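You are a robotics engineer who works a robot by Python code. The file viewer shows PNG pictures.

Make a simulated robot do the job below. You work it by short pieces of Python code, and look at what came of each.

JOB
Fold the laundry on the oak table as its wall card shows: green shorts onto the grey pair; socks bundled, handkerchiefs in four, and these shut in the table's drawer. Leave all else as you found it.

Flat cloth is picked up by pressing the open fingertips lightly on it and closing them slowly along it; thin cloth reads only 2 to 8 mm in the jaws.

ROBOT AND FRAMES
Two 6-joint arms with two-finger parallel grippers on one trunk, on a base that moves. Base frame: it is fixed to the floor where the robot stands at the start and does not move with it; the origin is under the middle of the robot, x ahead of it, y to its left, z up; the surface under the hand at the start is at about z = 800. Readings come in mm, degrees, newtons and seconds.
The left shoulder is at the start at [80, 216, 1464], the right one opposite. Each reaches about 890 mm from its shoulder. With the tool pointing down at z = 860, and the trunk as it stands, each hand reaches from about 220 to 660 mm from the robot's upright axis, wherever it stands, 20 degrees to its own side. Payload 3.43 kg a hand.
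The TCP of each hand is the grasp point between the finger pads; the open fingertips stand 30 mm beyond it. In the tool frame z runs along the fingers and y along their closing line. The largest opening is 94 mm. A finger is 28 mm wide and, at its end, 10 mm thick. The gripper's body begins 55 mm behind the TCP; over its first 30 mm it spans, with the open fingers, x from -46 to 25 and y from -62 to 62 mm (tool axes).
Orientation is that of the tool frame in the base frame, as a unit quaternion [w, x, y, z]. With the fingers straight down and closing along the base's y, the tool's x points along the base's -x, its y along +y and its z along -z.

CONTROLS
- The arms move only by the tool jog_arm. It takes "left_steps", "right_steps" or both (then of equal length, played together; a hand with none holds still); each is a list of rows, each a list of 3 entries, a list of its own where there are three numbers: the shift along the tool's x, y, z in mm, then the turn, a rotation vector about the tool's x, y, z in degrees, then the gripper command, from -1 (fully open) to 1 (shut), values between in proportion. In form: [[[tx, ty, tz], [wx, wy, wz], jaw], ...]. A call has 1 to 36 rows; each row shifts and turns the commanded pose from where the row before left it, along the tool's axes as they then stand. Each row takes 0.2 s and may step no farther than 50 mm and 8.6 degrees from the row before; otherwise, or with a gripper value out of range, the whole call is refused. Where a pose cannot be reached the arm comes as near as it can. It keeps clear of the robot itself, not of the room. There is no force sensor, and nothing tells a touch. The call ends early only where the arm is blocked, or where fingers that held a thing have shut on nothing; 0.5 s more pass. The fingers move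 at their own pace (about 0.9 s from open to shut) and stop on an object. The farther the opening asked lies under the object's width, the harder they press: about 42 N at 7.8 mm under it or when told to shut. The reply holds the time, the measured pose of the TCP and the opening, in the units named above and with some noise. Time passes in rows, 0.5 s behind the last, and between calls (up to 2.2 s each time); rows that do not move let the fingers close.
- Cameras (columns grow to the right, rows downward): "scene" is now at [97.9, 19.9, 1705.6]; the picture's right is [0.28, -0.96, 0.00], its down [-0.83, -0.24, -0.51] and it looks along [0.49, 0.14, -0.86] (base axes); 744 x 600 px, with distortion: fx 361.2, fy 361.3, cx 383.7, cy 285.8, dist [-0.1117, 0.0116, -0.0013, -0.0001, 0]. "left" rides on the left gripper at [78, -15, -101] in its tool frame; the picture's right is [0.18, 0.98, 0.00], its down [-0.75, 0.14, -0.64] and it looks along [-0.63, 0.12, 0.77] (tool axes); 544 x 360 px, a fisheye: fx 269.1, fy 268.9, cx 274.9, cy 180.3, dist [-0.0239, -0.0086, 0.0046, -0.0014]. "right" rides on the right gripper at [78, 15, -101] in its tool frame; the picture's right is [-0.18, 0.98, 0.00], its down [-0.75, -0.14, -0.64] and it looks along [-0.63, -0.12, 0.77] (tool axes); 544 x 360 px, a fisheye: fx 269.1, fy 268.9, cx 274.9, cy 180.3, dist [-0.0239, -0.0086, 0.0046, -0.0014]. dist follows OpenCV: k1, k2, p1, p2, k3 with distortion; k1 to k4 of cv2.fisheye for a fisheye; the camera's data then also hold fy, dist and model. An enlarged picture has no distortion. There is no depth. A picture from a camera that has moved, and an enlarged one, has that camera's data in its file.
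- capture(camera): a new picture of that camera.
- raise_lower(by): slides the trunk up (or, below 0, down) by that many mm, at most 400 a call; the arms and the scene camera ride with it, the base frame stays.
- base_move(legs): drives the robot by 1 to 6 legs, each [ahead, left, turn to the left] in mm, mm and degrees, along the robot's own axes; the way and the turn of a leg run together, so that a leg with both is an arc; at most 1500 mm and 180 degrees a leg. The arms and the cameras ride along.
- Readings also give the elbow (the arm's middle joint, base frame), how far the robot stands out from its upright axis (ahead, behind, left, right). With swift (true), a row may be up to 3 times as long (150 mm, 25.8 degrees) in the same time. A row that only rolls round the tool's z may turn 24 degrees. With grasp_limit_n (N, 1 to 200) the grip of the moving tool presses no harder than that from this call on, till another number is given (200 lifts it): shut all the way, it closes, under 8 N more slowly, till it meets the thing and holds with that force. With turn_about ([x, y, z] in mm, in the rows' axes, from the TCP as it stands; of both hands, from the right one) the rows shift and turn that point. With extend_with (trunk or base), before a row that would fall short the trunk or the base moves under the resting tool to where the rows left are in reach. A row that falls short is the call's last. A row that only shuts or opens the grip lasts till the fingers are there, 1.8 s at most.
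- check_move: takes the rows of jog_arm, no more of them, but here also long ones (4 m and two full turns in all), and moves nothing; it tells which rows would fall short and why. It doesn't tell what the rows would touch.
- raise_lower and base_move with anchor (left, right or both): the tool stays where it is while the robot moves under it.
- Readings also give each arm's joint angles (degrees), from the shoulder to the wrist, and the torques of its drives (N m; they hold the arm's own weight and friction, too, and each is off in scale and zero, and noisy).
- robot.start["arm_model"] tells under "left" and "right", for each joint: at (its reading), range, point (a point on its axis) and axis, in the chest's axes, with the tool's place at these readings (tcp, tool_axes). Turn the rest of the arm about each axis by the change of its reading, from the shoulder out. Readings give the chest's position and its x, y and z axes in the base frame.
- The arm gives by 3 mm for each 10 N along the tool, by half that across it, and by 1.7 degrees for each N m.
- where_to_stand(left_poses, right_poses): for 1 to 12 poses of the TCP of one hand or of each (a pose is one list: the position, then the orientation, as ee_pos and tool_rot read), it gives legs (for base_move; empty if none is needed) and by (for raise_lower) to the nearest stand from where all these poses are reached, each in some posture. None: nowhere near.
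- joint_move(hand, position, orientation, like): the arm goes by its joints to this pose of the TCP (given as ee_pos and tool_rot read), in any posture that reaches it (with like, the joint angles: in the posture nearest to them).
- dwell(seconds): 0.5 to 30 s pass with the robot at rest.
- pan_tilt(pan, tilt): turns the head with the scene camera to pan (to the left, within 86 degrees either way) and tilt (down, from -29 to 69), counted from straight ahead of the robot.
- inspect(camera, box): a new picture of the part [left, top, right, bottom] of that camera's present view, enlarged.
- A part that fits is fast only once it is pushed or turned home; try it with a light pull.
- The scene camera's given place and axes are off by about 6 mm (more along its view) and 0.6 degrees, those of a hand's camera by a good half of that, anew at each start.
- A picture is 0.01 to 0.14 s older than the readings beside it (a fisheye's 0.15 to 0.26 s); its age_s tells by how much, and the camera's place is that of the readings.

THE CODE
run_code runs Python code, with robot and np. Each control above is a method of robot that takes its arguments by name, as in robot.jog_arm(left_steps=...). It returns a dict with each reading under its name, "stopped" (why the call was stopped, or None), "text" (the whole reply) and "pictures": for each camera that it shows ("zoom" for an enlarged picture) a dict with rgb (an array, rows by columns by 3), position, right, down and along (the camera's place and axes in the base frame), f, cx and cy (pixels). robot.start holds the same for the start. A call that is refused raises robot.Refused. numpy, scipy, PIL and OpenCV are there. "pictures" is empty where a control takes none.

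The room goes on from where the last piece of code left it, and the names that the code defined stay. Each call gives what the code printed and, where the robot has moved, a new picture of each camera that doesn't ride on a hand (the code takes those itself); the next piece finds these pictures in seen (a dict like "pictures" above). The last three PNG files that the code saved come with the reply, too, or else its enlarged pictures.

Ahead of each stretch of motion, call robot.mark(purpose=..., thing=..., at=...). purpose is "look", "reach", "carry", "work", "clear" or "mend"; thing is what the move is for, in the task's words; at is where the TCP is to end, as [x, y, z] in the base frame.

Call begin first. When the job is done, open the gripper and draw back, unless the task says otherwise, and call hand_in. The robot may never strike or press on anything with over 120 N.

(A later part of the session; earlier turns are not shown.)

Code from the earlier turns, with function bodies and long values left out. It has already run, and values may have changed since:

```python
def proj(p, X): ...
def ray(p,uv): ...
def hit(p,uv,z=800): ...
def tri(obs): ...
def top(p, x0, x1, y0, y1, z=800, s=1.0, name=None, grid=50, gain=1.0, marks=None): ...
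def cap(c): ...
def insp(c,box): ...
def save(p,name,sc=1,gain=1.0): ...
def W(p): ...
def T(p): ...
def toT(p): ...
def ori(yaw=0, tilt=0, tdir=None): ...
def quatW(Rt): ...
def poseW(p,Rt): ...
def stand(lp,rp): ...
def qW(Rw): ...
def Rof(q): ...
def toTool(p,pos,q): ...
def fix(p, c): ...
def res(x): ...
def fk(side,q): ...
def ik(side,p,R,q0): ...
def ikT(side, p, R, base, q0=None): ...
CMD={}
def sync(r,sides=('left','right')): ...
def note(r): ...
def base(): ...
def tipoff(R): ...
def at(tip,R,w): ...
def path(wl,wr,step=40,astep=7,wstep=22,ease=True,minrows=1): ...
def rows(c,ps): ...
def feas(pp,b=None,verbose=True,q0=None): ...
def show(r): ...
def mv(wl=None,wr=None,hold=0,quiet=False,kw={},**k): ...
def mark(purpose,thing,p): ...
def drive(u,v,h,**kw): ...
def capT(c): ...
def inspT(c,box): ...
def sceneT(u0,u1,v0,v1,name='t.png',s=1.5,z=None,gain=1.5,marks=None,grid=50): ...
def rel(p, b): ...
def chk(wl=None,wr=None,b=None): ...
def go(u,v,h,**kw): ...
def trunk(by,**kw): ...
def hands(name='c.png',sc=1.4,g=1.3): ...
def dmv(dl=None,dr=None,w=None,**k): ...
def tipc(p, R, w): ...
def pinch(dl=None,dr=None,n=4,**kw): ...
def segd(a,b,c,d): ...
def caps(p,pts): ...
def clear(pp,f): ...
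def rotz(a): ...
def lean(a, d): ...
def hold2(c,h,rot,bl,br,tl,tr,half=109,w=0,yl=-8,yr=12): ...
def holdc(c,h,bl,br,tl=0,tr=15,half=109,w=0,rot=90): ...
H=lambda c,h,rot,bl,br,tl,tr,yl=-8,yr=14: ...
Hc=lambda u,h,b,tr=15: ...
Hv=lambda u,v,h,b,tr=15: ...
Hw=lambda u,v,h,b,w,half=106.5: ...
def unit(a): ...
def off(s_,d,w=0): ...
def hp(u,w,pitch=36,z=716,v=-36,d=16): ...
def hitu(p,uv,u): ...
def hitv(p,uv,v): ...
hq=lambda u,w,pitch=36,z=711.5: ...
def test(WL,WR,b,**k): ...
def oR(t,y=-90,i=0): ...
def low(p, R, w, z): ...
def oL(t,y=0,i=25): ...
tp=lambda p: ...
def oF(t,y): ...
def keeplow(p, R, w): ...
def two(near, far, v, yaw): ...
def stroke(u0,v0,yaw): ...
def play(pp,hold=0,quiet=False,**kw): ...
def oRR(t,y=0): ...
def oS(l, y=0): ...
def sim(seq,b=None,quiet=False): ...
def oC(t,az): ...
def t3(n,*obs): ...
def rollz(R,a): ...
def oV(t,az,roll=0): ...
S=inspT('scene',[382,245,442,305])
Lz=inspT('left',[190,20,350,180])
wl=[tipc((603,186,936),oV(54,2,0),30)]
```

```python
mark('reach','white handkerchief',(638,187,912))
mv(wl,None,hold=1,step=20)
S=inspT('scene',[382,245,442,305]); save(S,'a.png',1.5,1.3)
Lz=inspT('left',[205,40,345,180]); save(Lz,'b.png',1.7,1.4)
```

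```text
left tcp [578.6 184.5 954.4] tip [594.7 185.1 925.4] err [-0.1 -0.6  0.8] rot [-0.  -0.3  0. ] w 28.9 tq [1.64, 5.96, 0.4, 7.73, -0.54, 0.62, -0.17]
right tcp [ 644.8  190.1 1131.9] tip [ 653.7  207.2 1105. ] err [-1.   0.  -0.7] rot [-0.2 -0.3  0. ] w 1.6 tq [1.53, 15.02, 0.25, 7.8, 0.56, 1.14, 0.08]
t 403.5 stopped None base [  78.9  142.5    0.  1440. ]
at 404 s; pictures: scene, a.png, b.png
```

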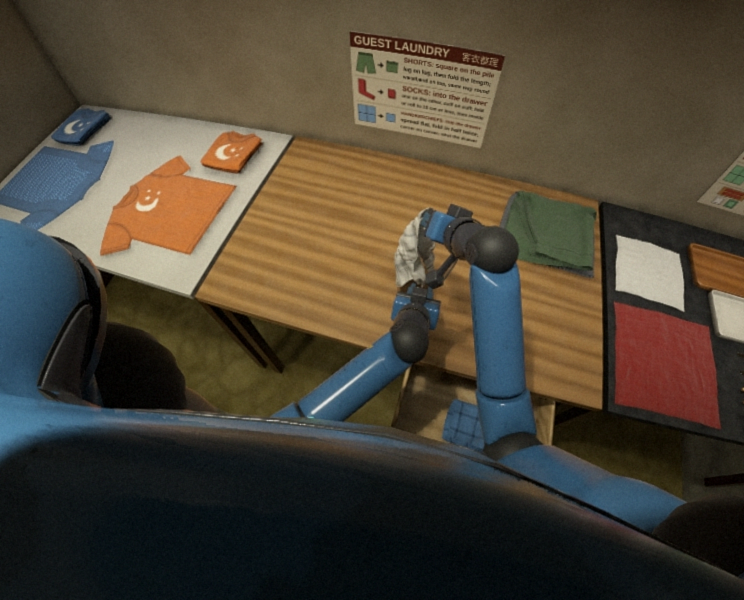

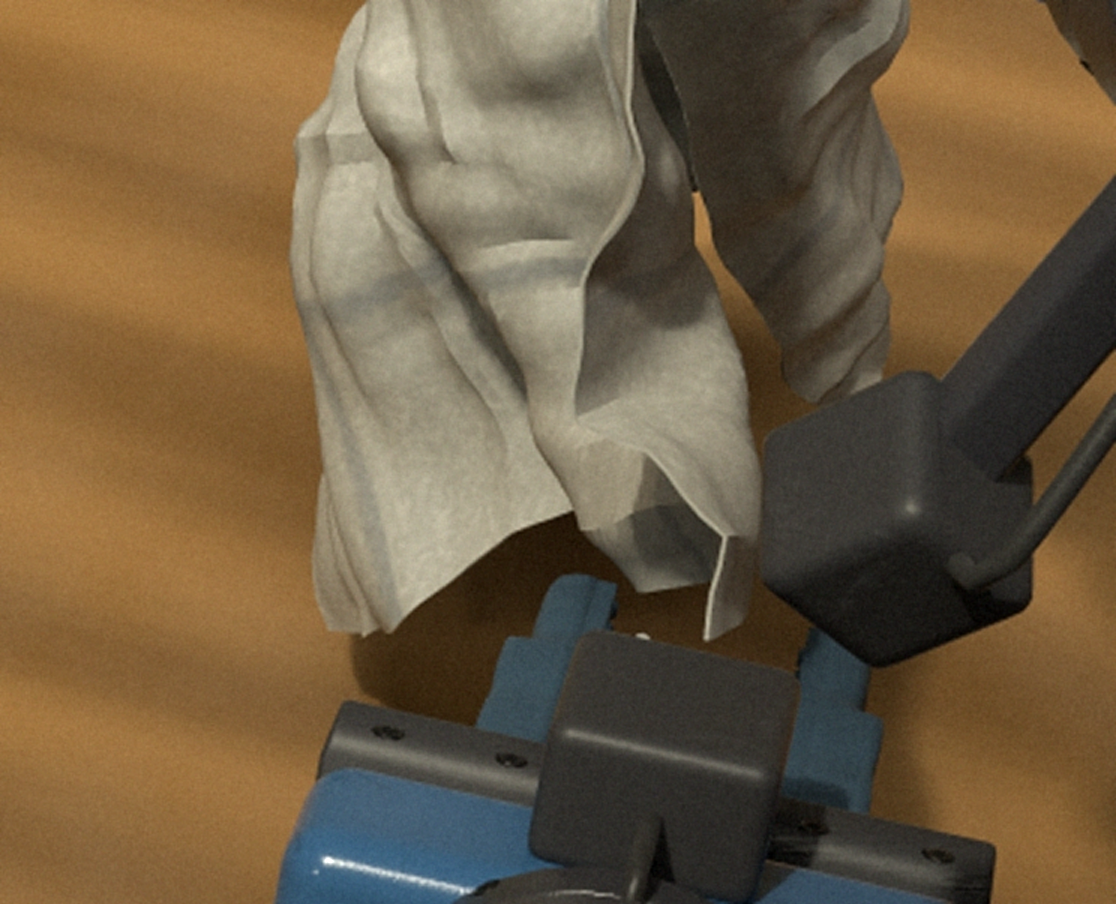

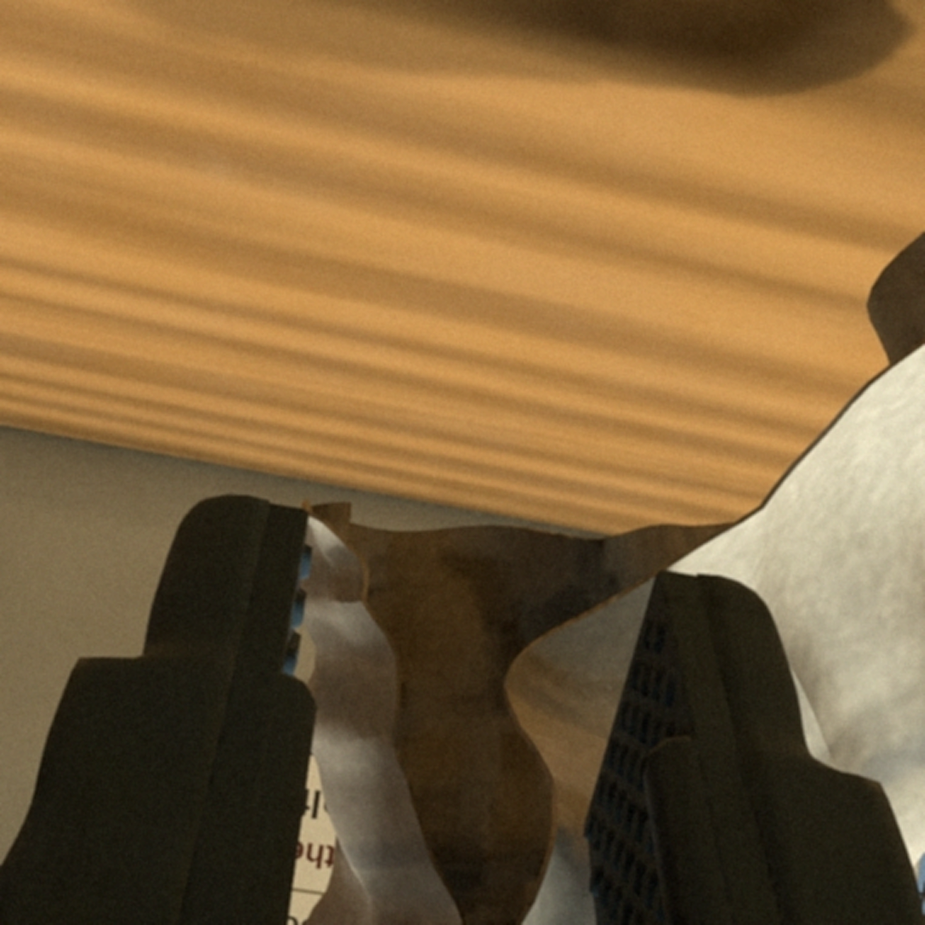

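```python
Lr=capT('left'); save(Lr,'c.png',2,1.3)
Lz2=inspT('left',[215,110,345,240]); save(Lz2,'b.png',1.7,1.5)
for n,px in [('W3',(706,640)),('e1k',(722,537)),('e1b',(645,455)),('e1c',(575,415)),('e2k',(745,620)),('e2k2',(640,592)),('e2c',(585,530))]:
    print(n,[(z,np.round(proj(Lz2,hit(S,np.array(px)/1.5,z)[0])*1.7).tolist()) for z in (980,960,940,920,900)])
```

```text
W3 [(980, [342.0, 804.0]), (960, [377.0, 511.0]), (940, [407.0, 258.0]), (920, [433.0, 39.0]), (900, [456.0, -154.0])]
e1k [(980, [344.0, 750.0]), (960, [374.0, 494.0]), (940, [401.0, 271.0]), (920, [424.0, 75.0]), (900, [445.0, -98.0])]
e1b [(980, [497.0, 743.0]), (960, [519.0, 507.0]), (940, [538.0, 300.0]), (920, [556.0, 118.0]), (900, [571.0, -45.0])]
e1c [(980, [618.0, 750.0]), (960, [635.0, 521.0]), (940, [650.0, 321.0]), (920, [663.0, 143.0]), (900, [674.0, -16.0])]
e2k [(980, [271.0, 779.0]), (960, [308.0, 496.0]), (940, [340.0, 251.0]), (920, [368.0, 38.0]), (900, [392.0, -149.0])]
e2k2 [(980, [488.0, 804.0]), (960, [514.0, 525.0]), (940, [537.0, 284.0]), (920, [557.0, 73.0]), (900, [574.0, -113.0])]
e2c [(980, [599.0, 794.0]), (960, [619.0, 533.0]), (940, [636.0, 306.0]), (920, [652.0, 107.0]), (900, [665.0, -69.0])]
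at 404 s; pictures: c.png, b.png
```

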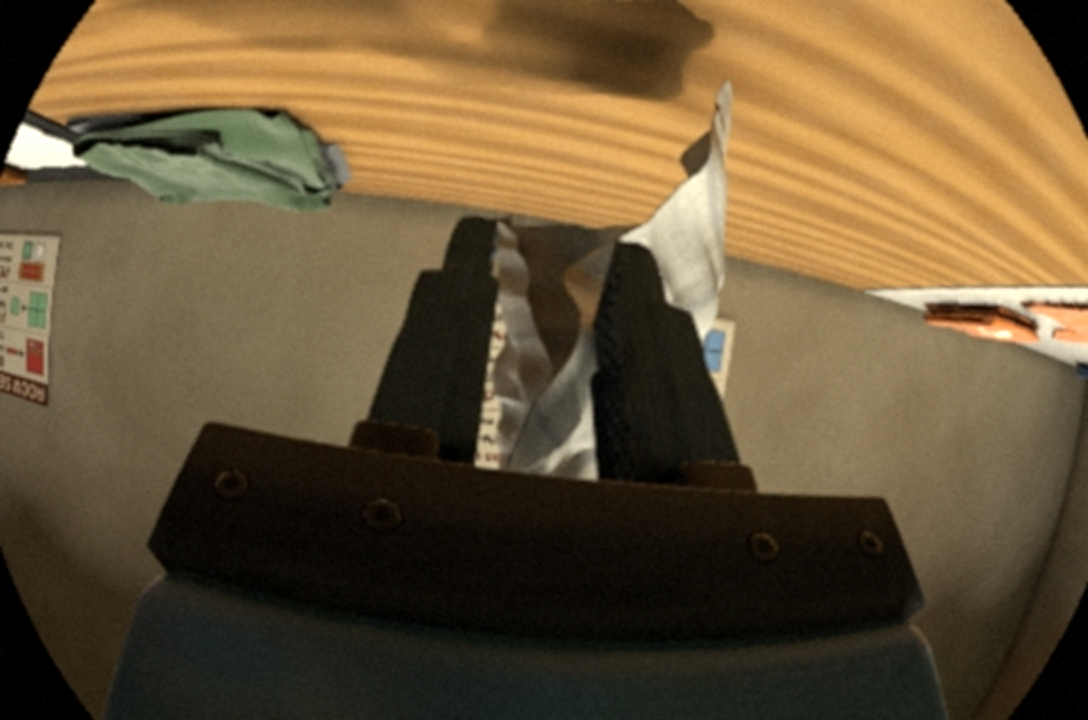

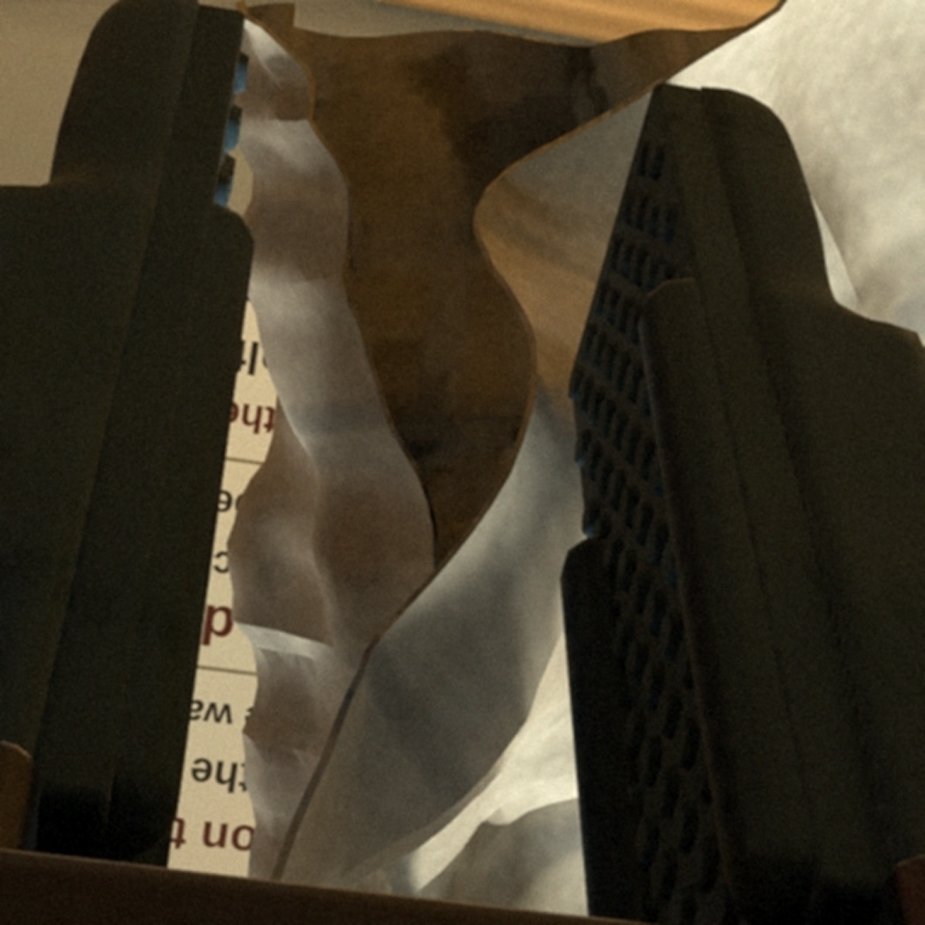

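```python
wl=[tipc((568,185,953),oV(60,2,0),30),tipc((548,184,1000),oV(70,2,0),30)]
_=sim([(wl,None,dict(step=20)),([tipc((586,184,995),oV(70,2,0),30)],None,dict(step=20))])
```

```text
left 9 err 0.0 bad [] qmin [-47. -17. 105. -60. -55.  50.] qmax [-37.  -9. 113. -39. -50.  67.] dq 5.3 elbz 1076 camz 949
right 9 err 0.0 bad [] qmin [-24.  12. 114.  11. -74.  24.] qmax [-24.  12. 114.  11. -74.  24.] dq 0.0 elbz 1094 camz 1140
clearance [57, 67, 72, 70, 63, 58, 54, 48, 46] (3, 5)
every row is in reach [0 1 2 3 4 5 6 7 8]
at 404 s; pictures: scene
```

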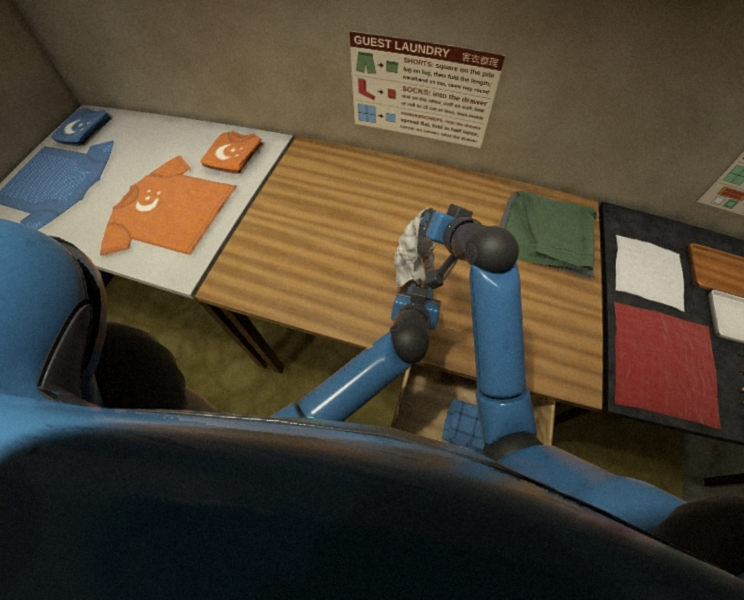

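```python
mark('reach','white handkerchief',(586,184,995))
mv(wl,None,hold=1,step=20)
S=inspT('scene',[382,245,442,305]); save(S,'a.png',1.5,1.3)
Lz=inspT('left',[205,70,355,220]); save(Lz,'b.png',1.7,1.4)
for n,px in [('W3',(706,640)),('e1k',(722,537)),('e1b',(645,455)),('e1c',(575,415)),('e2k',(745,620))]:
    print(n,[(z,np.round(proj(Lz,hit(S,np.array(px)/1.5,z)[0])*1.7).tolist()) for z in (1030,1015,1000,985)])
```

```text
left tcp [ 519.   182.5 1011. ] tip [542.4 183.3 987.6] err [-0.8 -0.5  0.7] rot [-0.1 -0.2 -0.1] w 28.9 tq [1.65, 2.53, 0.74, 7.53, -0.79, 0.41, -0.14]
right tcp [ 644.7  190.1 1131.9] tip [ 653.6  207.2 1105. ] err [-1.1  0.  -0.7] rot [-0.2 -0.3  0. ] w 1.6 tq [1.08, 15.05, 0.22, 7.84, 0.57, 1.08, 0.06]
t 405.4 stopped None base [  78.9  142.7    0.  1440. ]
W3 [(1030, [354.0, 704.0]), (1015, [377.0, 549.0]), (1000, [399.0, 399.0]), (985, [421.0, 256.0])]
e1k [(1030, [362.0, 654.0]), (1015, [383.0, 512.0]), (1000, [403.0, 376.0]), (985, [423.0, 246.0])]
e1b [(1030, [465.0, 642.0]), (1015, [485.0, 509.0]), (1000, [504.0, 381.0]), (985, [523.0, 258.0])]
e1c [(1030, [547.0, 644.0]), (1015, [566.0, 515.0]), (1000, [585.0, 390.0]), (985, [604.0, 271.0])]
e2k [(1030, [312.0, 683.0]), (1015, [334.0, 531.0]), (1000, [356.0, 385.0]), (985, [377.0, 245.0])]
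at 405 s; pictures: scene, a.png, b.png
```

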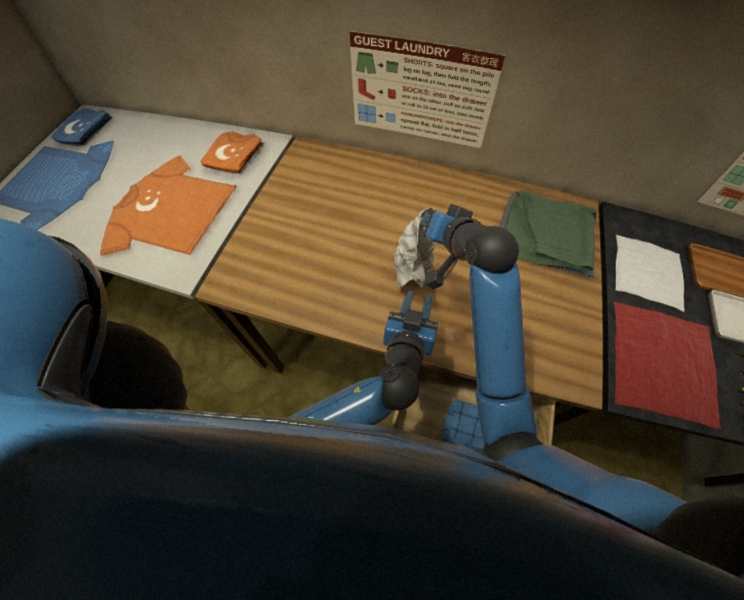

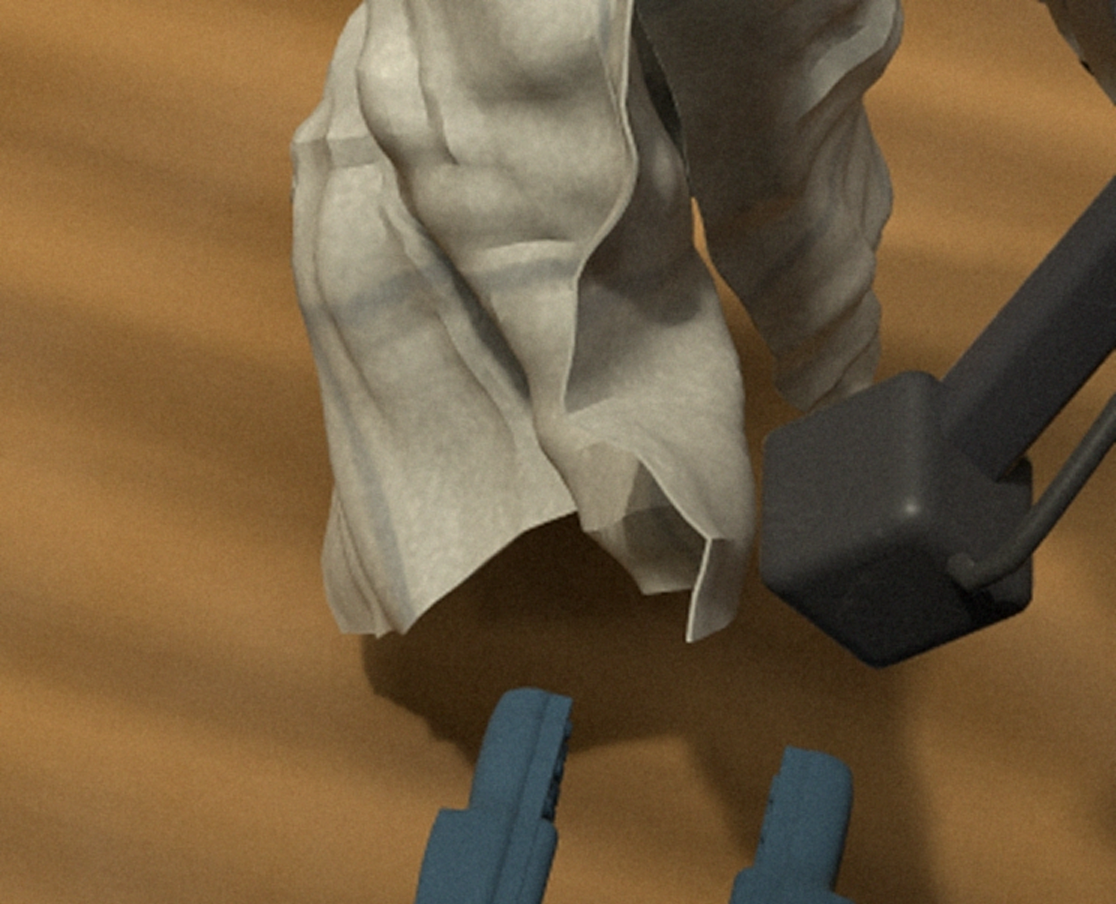

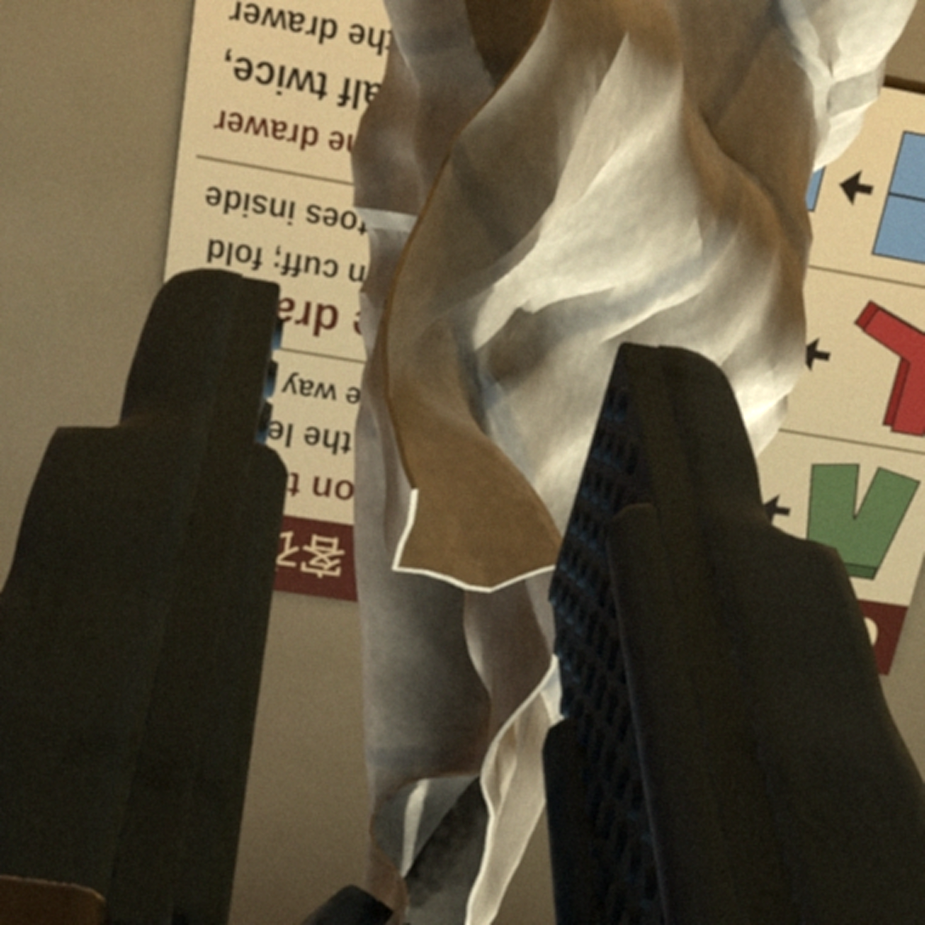

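```python
t3('W3',(S,(690,641),1.5),(Lz,(413,490),1.7))
t3('e1k',(S,(708,540),1.5),(Lz,(395,568),1.7))
t3('e1b',(S,(637,455),1.5),(Lz,(487,590),1.7))
t3('e1c',(S,(568,415),1.5),(Lz,(560,566),1.7))
t3('e2k',(S,(735,622),1.5),(Lz,(387,380),1.7))
t3('e2k',(S,(735,622),1.5),(Lz,(392,420),1.7))
t3('e2k2',(S,(642,592),1.5),(Lz,(520,55),1.7))
t3('ftipL',(S,(571,700),1.5),(Lz,(550,598),1.7))
print(np.round(CMD['left'][1],2))
```

```text
W3 [ 566.9  184.7 1008.6] [[-1.6, -0.2], [-1.9, -0.3]]
e1k [ 576.9  185.5 1020.4] [[-1.2, -0.2], [-1.2, -0.2]]
e1b [ 585.6  198.4 1023.9] [[-1.5, -0.1], [-1.5, -0.2]]
e1c [ 591.4  209.1 1020.9] [[1.9, 0.1], [1.8, 0.3]]
e2k [577.5 180.2 998.8] [[-4.6, -0.8], [-5.2, -0.8]]
e2k [ 575.1  180.7 1002.8] [[-7.4, -1.2], [-8.4, -1.3]]
e2k2 [601.2 194.2 961.2] [[5.6, 0.6], [6.2, 1.0]]
ftipL [ 549.7  198.3 1013.7] [[-1.5, -0.1], [-1.8, -0.3]]
[[-0.34 -0.03  0.94]
 [-0.01  1.    0.03]
 [-0.94  0.   -0.34]]
at 405 s; pictures: none, as the robot has not moved
```

```python
mark('reach','white handkerchief',(585,184,999))
R=oV(70,2,0)
mv([tipc((566,184,1003),R,28),tipc((585.5,184.5,998.5),R,24)],None,hold=0,step=14)
mv([tipc((585.5,184.5,998.5),R,0)],None,hold=2,wstep=10)
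S=inspT('scene',[382,245,442,305]); save(S,'a.png',1.2,1.3)
Lz=inspT('left',[205,70,355,220]); save(Lz,'b.png',1.5,1.4)
```

```text
left tcp [ 556.6  183.  1009.1] tip [580.  183.9 985.7] err [-0.7 -0.5  0.3] rot [ 0.  -0.2 -0. ] w 24.0 tq [1.54, 4.47, 0.6, 7.81, -0.75, 0.33, -0.06]
right tcp [ 644.8  190.2 1131.9] tip [ 653.6  207.3 1105. ] err [-1.1  0.1 -0.7] rot [-0.2 -0.3  0. ] w 1.6 tq [1.51, 14.97, 0.23, 8.06, 0.6, 1.12, 0.09]
t 406.6 stopped None base [  78.9  142.7    0.  1440. ]
left tcp [ 557.1  183.  1009.7] tip [580.5 183.8 986.3] err [-0.2 -0.5  0.9] rot [ 0.1 -0.2 -0.1] w 1.6 tq [1.99, 4.38, 0.33, 7.59, -0.61, 0.44, -0.16]
right tcp [ 644.7  190.1 1131.9] tip [ 653.6  207.2 1105. ] err [-1.1  0.  -0.7] rot [-0.2 -0.3  0. ] w 1.6 tq [1.34, 14.91, 0.34, 7.68, 0.57, 1.12, 0.15]
t 409.2 stopped None base [  78.9  142.7    0.  1440. ]
at 409 s; pictures: scene, a.png, b.png
```

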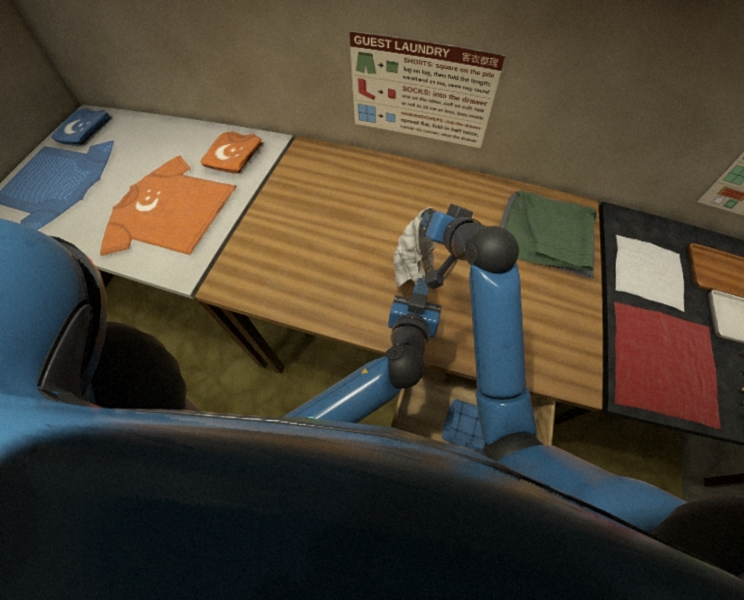

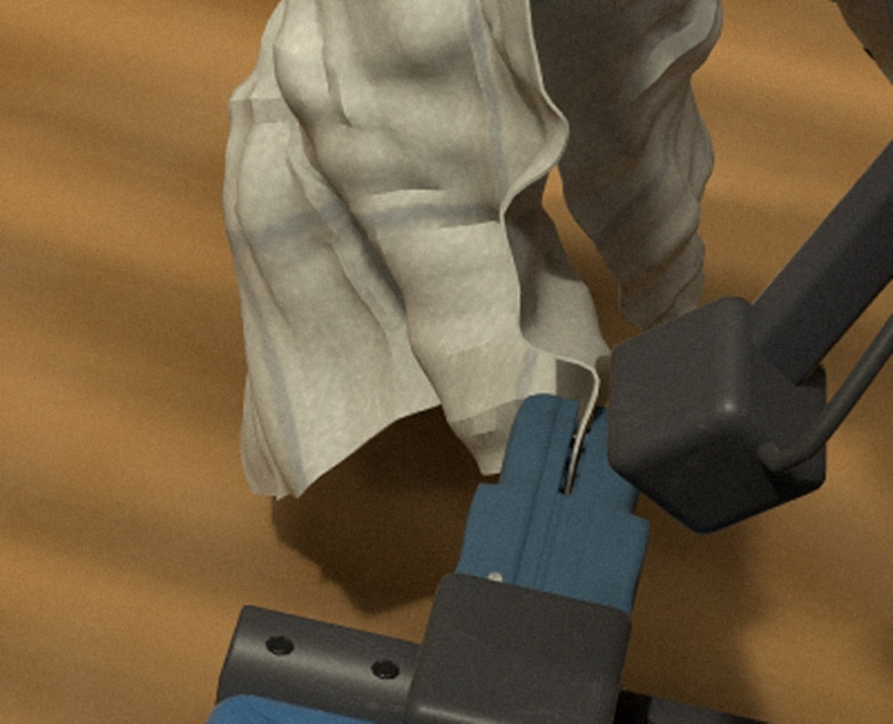

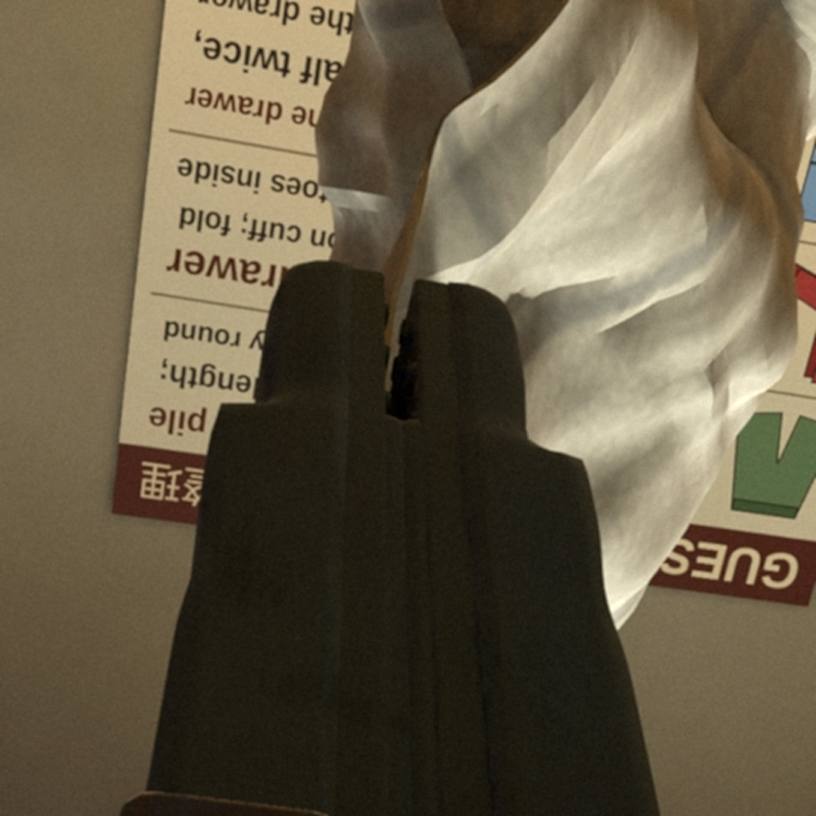

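```python
print(np.round(oV(52,-15,90)-oF(52,-15),3).max())
wr=[tipc((635,135,1105),rollz(oC(54,26),72),0),tipc((560,52,1075),oRR(52,5),0)]
wl=[tipc((580,208,1015),oV(63,-6,38),0),tipc((560,227,1075),oF(52,-15),0)]
_=sim([(wl,wr,dict(step=25))])
```

```text
0.0
left 17 err 0.0 bad [] qmin [-41. -17. 110. -56. -71. -85.] qmax [-21. -13. 136.  -5. -46.  58.] dq 10.3 elbz 1079 camz 971
right 17 err 0.0 bad [] qmin [-27. -13. 115. -18. -78. -71.] qmax [-22.  12. 136.  11. -74.  20.] dq 6.5 elbz 1076 camz 1122
clearance [41, 41, 45, 53, 64, 72, 65, 61, 61, 62, 65, 71, 79, 90, 103, 111, 110] (3, 5)
every row is in reach [ 0  1  2  3  4  5  6  7  8  9 10 11 12 13 14 15 16]
at 409 s; pictures: scene
```

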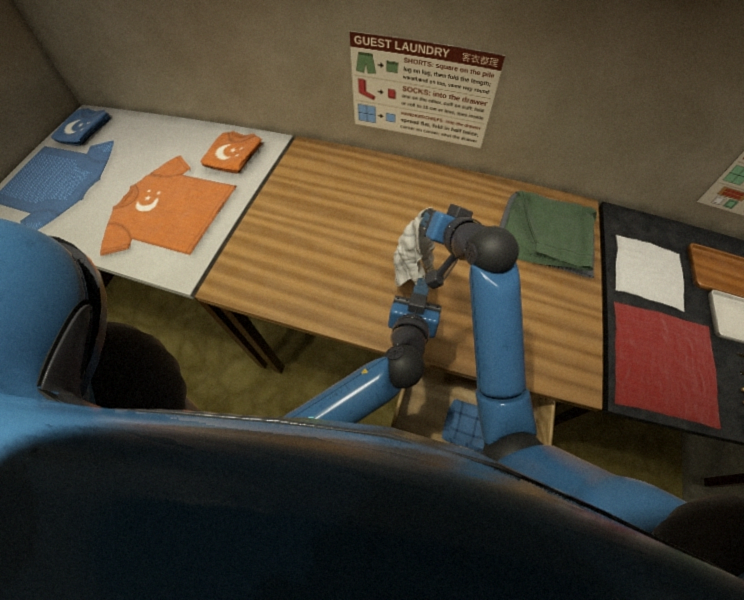

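```python
mark('work','white handkerchief',(560,227,1075))
mv(wl,wr,hold=2,step=25)
S=inspT('scene',[365,245,505,385]); save(S,'a.png',1.4,1.2)
Lr=capT('left'); Rr=capT('right'); save(Lr,'b.png',1.8,1.1); save(Rr,'c.png',1.8,1.1)
```

```text
left tcp [ 536.1  233.  1094.4] tip [ 558.9  226.9 1075.9] err [-1.1 -0.1  0.9] rot [ 0.  -0.1 -0.3] w 1.6 tq [1.67, 3.56, 0.54, 7.17, -0.16, 0.92, -0.14]
right tcp [ 535.1   50.7 1093.3] tip [ 558.7   52.8 1074.8] err [-1.3  0.8 -0.2] rot [-0.3 -0.2  0.1] w 1.6 tq [1.67, 6.85, 0.26, 7.55, 0.08, 0.95, 0.0]
t 413.2 stopped None base [  78.7  142.7    0.  1440. ]
at 415 s; pictures: scene, a.png, b.png, c.png
```

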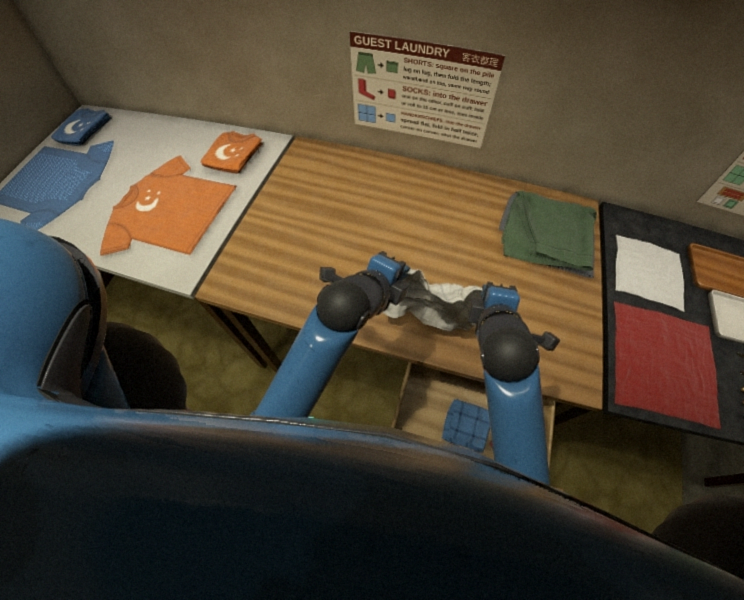

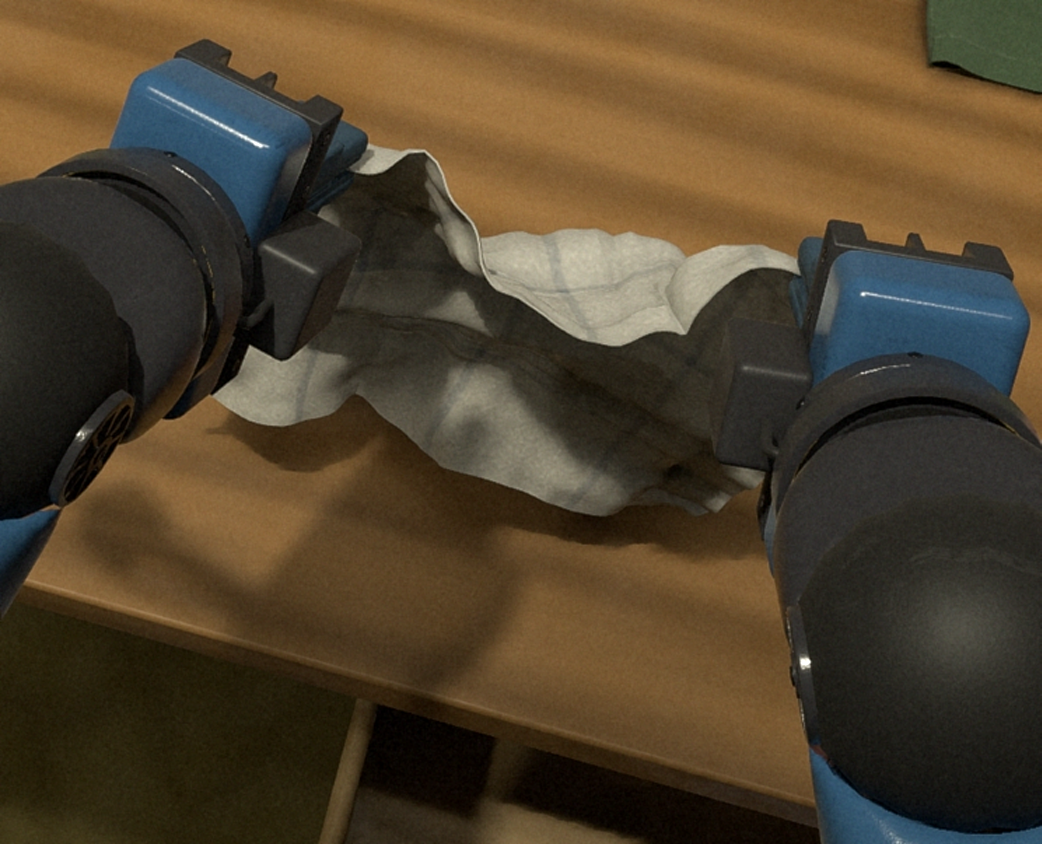

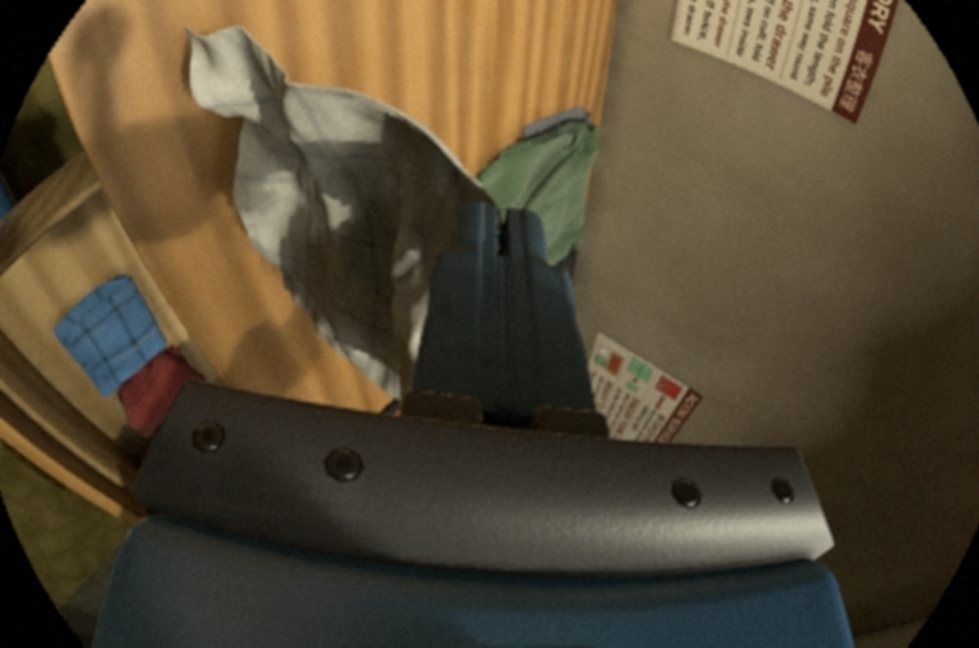

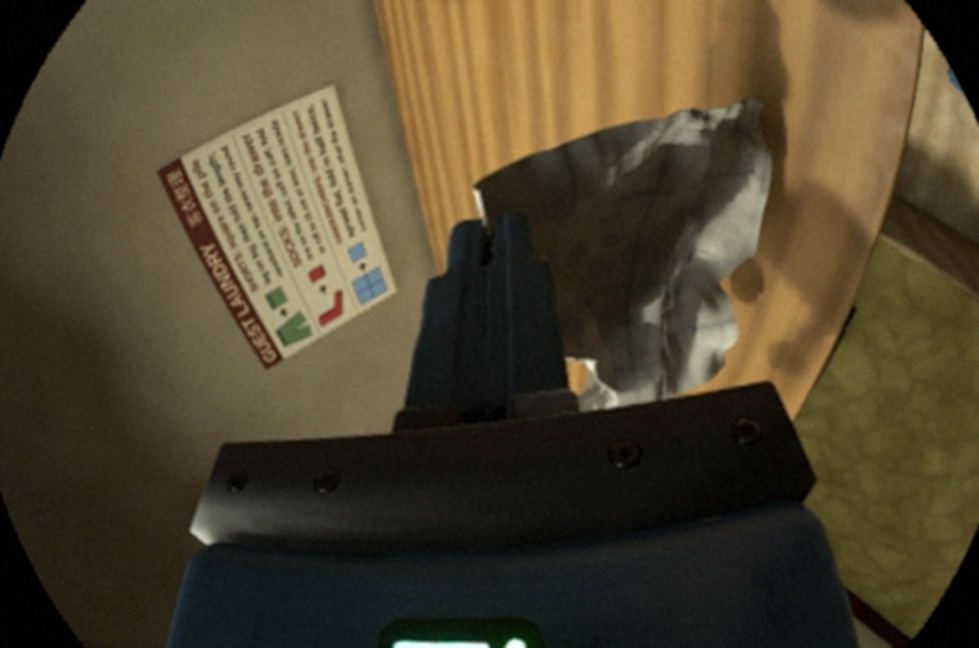

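```python
pts=[(355,170),(385,170),(412,152),(428,152),(445,190),(478,235),(487,280),(530,305),(575,338),(615,347),(655,333),(685,335),(715,297),(755,268),(798,275)]
for z in (1075,1050):
    P=np.array([hit(S,np.array(p)/1.4,z)[0] for p in pts])
    print(z,np.round(P[[0,-1]]),np.linalg.norm(np.diff(P,axis=0),axis=1).sum(),np.linalg.norm(P[0]-P[-1]))
t3('W2',(S,(215,395),1.4),(Lr,(190,30),1.8))
t3('notch',(S,(357,393),1.4),(Lr,(241,118),1.8),(Rr,(720,280),1.8))
t3('notch',(S,(357,393),1.4),(Lr,(241,118),1.8))
for p in [(305,420),(430,445),(575,510)]:
    print(np.round(hit(S,np.array(p)/1.4,850)[0]))
```

```text
1075 [[ 553.  213. 1075.]
 [ 555.   64. 1075.]] 201.75750499251714 149.17410119428737
1050 [[ 568.  216. 1050.]
 [ 571.   60. 1050.]] 210.03598239583067 155.29498589665488
W2 [573.  269.1 823.8] [[-4.5, 4.7], [3.2, 0.3]]
notch [579.3 204.6 854.2] [[-0.2, 2.5], [1.3, -0.5], [0.1, 0.3]]
notch [578.3 205.1 856.4] [[-1.2, 2.2], [1.3, -0.1]]
[564. 223. 850.]
[568. 169. 850.]
[556. 103. 850.]
at 415 s; pictures: none, as the robot has not moved
```

```python
mark('work','white handkerchief',(470,251,1080))
wl=[tipc((470,251,1080),oF(52,-12),0)]; wr=[tipc((470,28,1080),oRR(52,5),0)]
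_=sim([(wl,wr,dict(step=20))])
mv(wl,wr,hold=2,step=20)
S=inspT('scene',[345,285,505,425]); save(S,'a.png',1.5,1.2)
Lr=capT('left'); Rr=capT('right'); save(Lr,'b.png',1.8,1.2); save(Rr,'c.png',1.8,1.2)
```

```text
left 6 err 6.0 bad [5] qmin [-28. -30. 138. -14. -71. -84.] qmax [-21. -15. 147.  -5. -66. -74.] dq 3.5 elbz 1081 camz 1156
right 6 err 3.1 bad [5] qmin [-34. -29. 137. -24. -74. -71.] qmax [-27. -14. 147. -18. -71. -63.] dq 3.4 elbz 1080 camz 1156
clearance [114, 123, 132, 141, 150, 155] (3, 3)
left hand would fall short: row 5, 6 (row 5: joint 3 at its end (1 is at the shoulder); short by 4.0 mm and 0.0 degrees; the last pose is in reach with the trunk moved by 50.0 mm; with extend_with the robot looks for a place from which the rows are in reach)
right hand would fall short: row 6 (row 6: joint 3 at its end (1 is at the shoulder); short by 8.0 mm and 0.0 degrees; the last pose is in reach with the trunk moved by 50.0 mm; with extend_with the robot looks for a place from which the rows are in reach) [0 1 2 3 4 5]
left 6 err 6.0 bad [5] qmin [-28. -30. 138. -14. -71. -84.] qmax [-21. -15. 147.  -5. -66. -74.] dq 3.5 elbz 1081 camz 1156
right 6 err 3.1 bad [5] qmin [-34. -29. 137. -24. -74. -71.] qmax [-27. -14. 147. -18. -71. -63.] dq 3.4 elbz 1080 camz 1156
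Traceback (most recent call last):
  File "code199", line 4, in <module>
    mv(wl,wr,hold=2,step=20)
    ~~^^^^^^^^^^^^^^^^^^^^^^
  File "code11", line 84, in mv
    if f[s_][1].max()>2.5: feas(pp); raise RuntimeError('out of reach')
                                     ^^^^^^^^^^^^^^^^^^^^^^^^^^^^^^^^^^
RuntimeError: out of reach
at 415 s; pictures: scene
```

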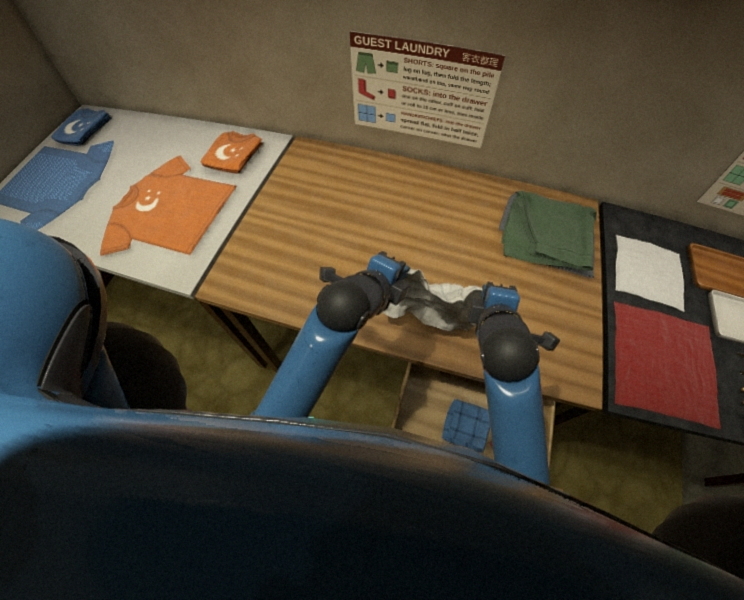

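```python
def LRw(u,z,t,sep=223,c=139.5,yl=-12,yr=5,w=0):
    return tipc((u,c+sep/2,z),oF(t,yl),w),tipc((u,c-sep/2,z),oRR(t,yr),w)
def seqw(lst,**k):
    P=[LRw(*a,**k) for a in lst]; return [p[0] for p in P],[p[1] for p in P]
wl,wr=seqw([(465,1072,38)])
l2,r2=seqw([(415,1050,31),(402,1010,26),(470,950,26),(570,885,20),(650,840,16),(705,820,13),(730,807,13)],sep=240)
_=sim([(wl,wr,dict(step=20)),(l2,r2,dict(step=25))])
```

```text
left 27 err 23.5 bad [4, 5, 6, 7, 8] qmin [-29. -28.  40. -10. -95. -93.] qmax [-10.  34. 147.   1. -61. -75.] dq 11.7 elbz 1076 camz 935
right 27 err 21.4 bad [5, 6, 7, 8] qmin [-33. -27.  41. -17. -97. -85.] qmax [-10.  34. 147.  -1. -61. -67.] dq 11.5 elbz 1076 camz 935
clearance [114, 121, 129, 136, 144, 147, 151, 148, 154, 158, 157, 157, 157, 157, 157, 156, 155, 155, 154, 153, 153, 152, 151, 151, 150, 150, 150] (3, 3)
left hand would fall short: row 5, 6, 7, 8, 27 (row 5: joint 3 at its end (1 is at the shoulder); short by 8.0 mm and 1.0 degrees; another posture of the arm reaches the last pose; with extend_with the robot looks for a place from which the rows are in reach)
right hand would fall short: row 5, 6, 7, 8 (row 5: joint 3 at its end (1 is at the shoulder); short by 4.0 mm and 1.0 degrees; another posture of the arm reaches the last pose; with extend_with the robot looks for a place from which the rows are in reach) [ 0  1  2  3  4  5  6  7  8  9 10 11 12 13 14 15 16 17 18 19 20 21 22 23
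 24 25 26]
at 415 s; pictures: scene
```

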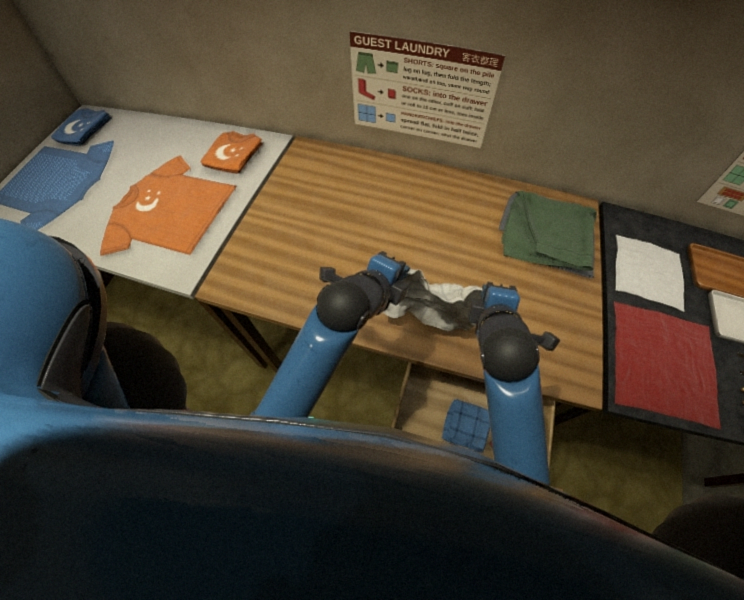

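```python
wl,wr=seqw([(505,1072,48)])
l2,r2=seqw([(450,1038,42),(416,1002,34),(470,955,30),(570,885,22),(650,840,19),(705,820,18),(730,807,18)],sep=240)
_=sim([(wl,wr,dict(step=20)),(l2,r2,dict(step=25))])
```

```text
left 25 err 0.0 bad [] qmin [-29. -32.  48. -10. -80. -93.] qmax [ -9.  29. 146.   1. -58. -74.] dq 10.0 elbz 1076 camz 932
right 25 err 0.0 bad [] qmin [-33. -32.  48. -17. -81. -85.] qmax [-10.  29. 145.  -2. -59. -64.] dq 9.9 elbz 1076 camz 932
clearance [117, 131, 146, 153, 157, 164, 167, 164, 162, 161, 160, 160, 159, 158, 157, 156, 155, 155, 154, 154, 153, 153, 153, 153, 153] (3, 3)
every row is in reach [ 0  1  2  3  4  5  6  7  8  9 10 11 12 13 14 15 16 17 18 19 20 21 22 23
 24]
at 415 s; pictures: scene
```

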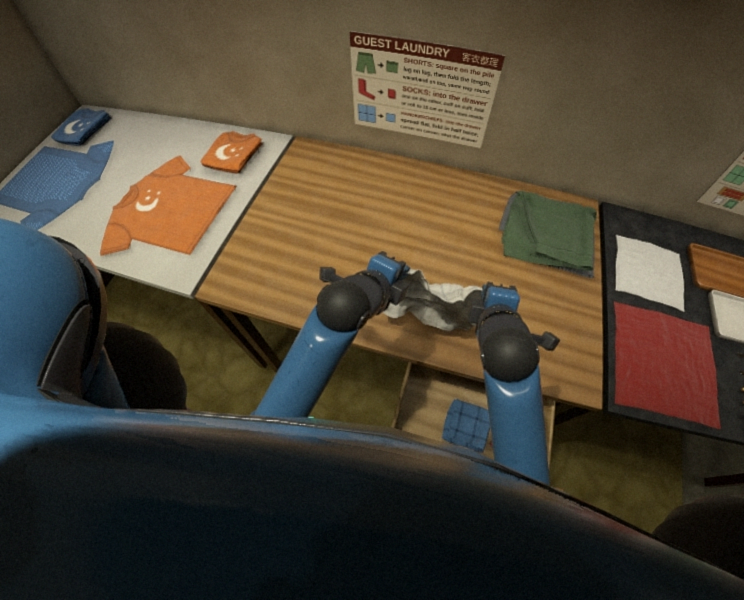

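```python
mark('work','white handkerchief',(505,251,1072))
mv(wl,wr,hold=2,step=20)
S=inspT('scene',[345,265,505,405]); save(S,'a.png',1.5,1.2)
Lr=capT('left'); Rr=capT('right'); save(Lr,'b.png',1.8,1.2); save(Rr,'c.png',1.8,1.2)
```

```text
left tcp [ 482.3  255.  1092.8] tip [ 504.1  250.4 1072.7] err [-0.9 -0.6  0.7] rot [ 0.  -0.4 -0.1] w 1.6 tq [2.0, 1.17, 0.79, 7.4, -0.66, 0.58, -0.18]
right tcp [ 481.4   26.7 1091.9] tip [ 503.6   28.6 1071.8] err [-1.4  0.6 -0.2] rot [-0.1 -0.3  0.1] w 1.6 tq [2.26, 3.47, 0.27, 7.6, -0.43, 0.78, 0.03]
t 416.7 stopped None base [  78.5  142.6    0.  1440. ]
at 418 s; pictures: scene, a.png, b.png, c.png
```

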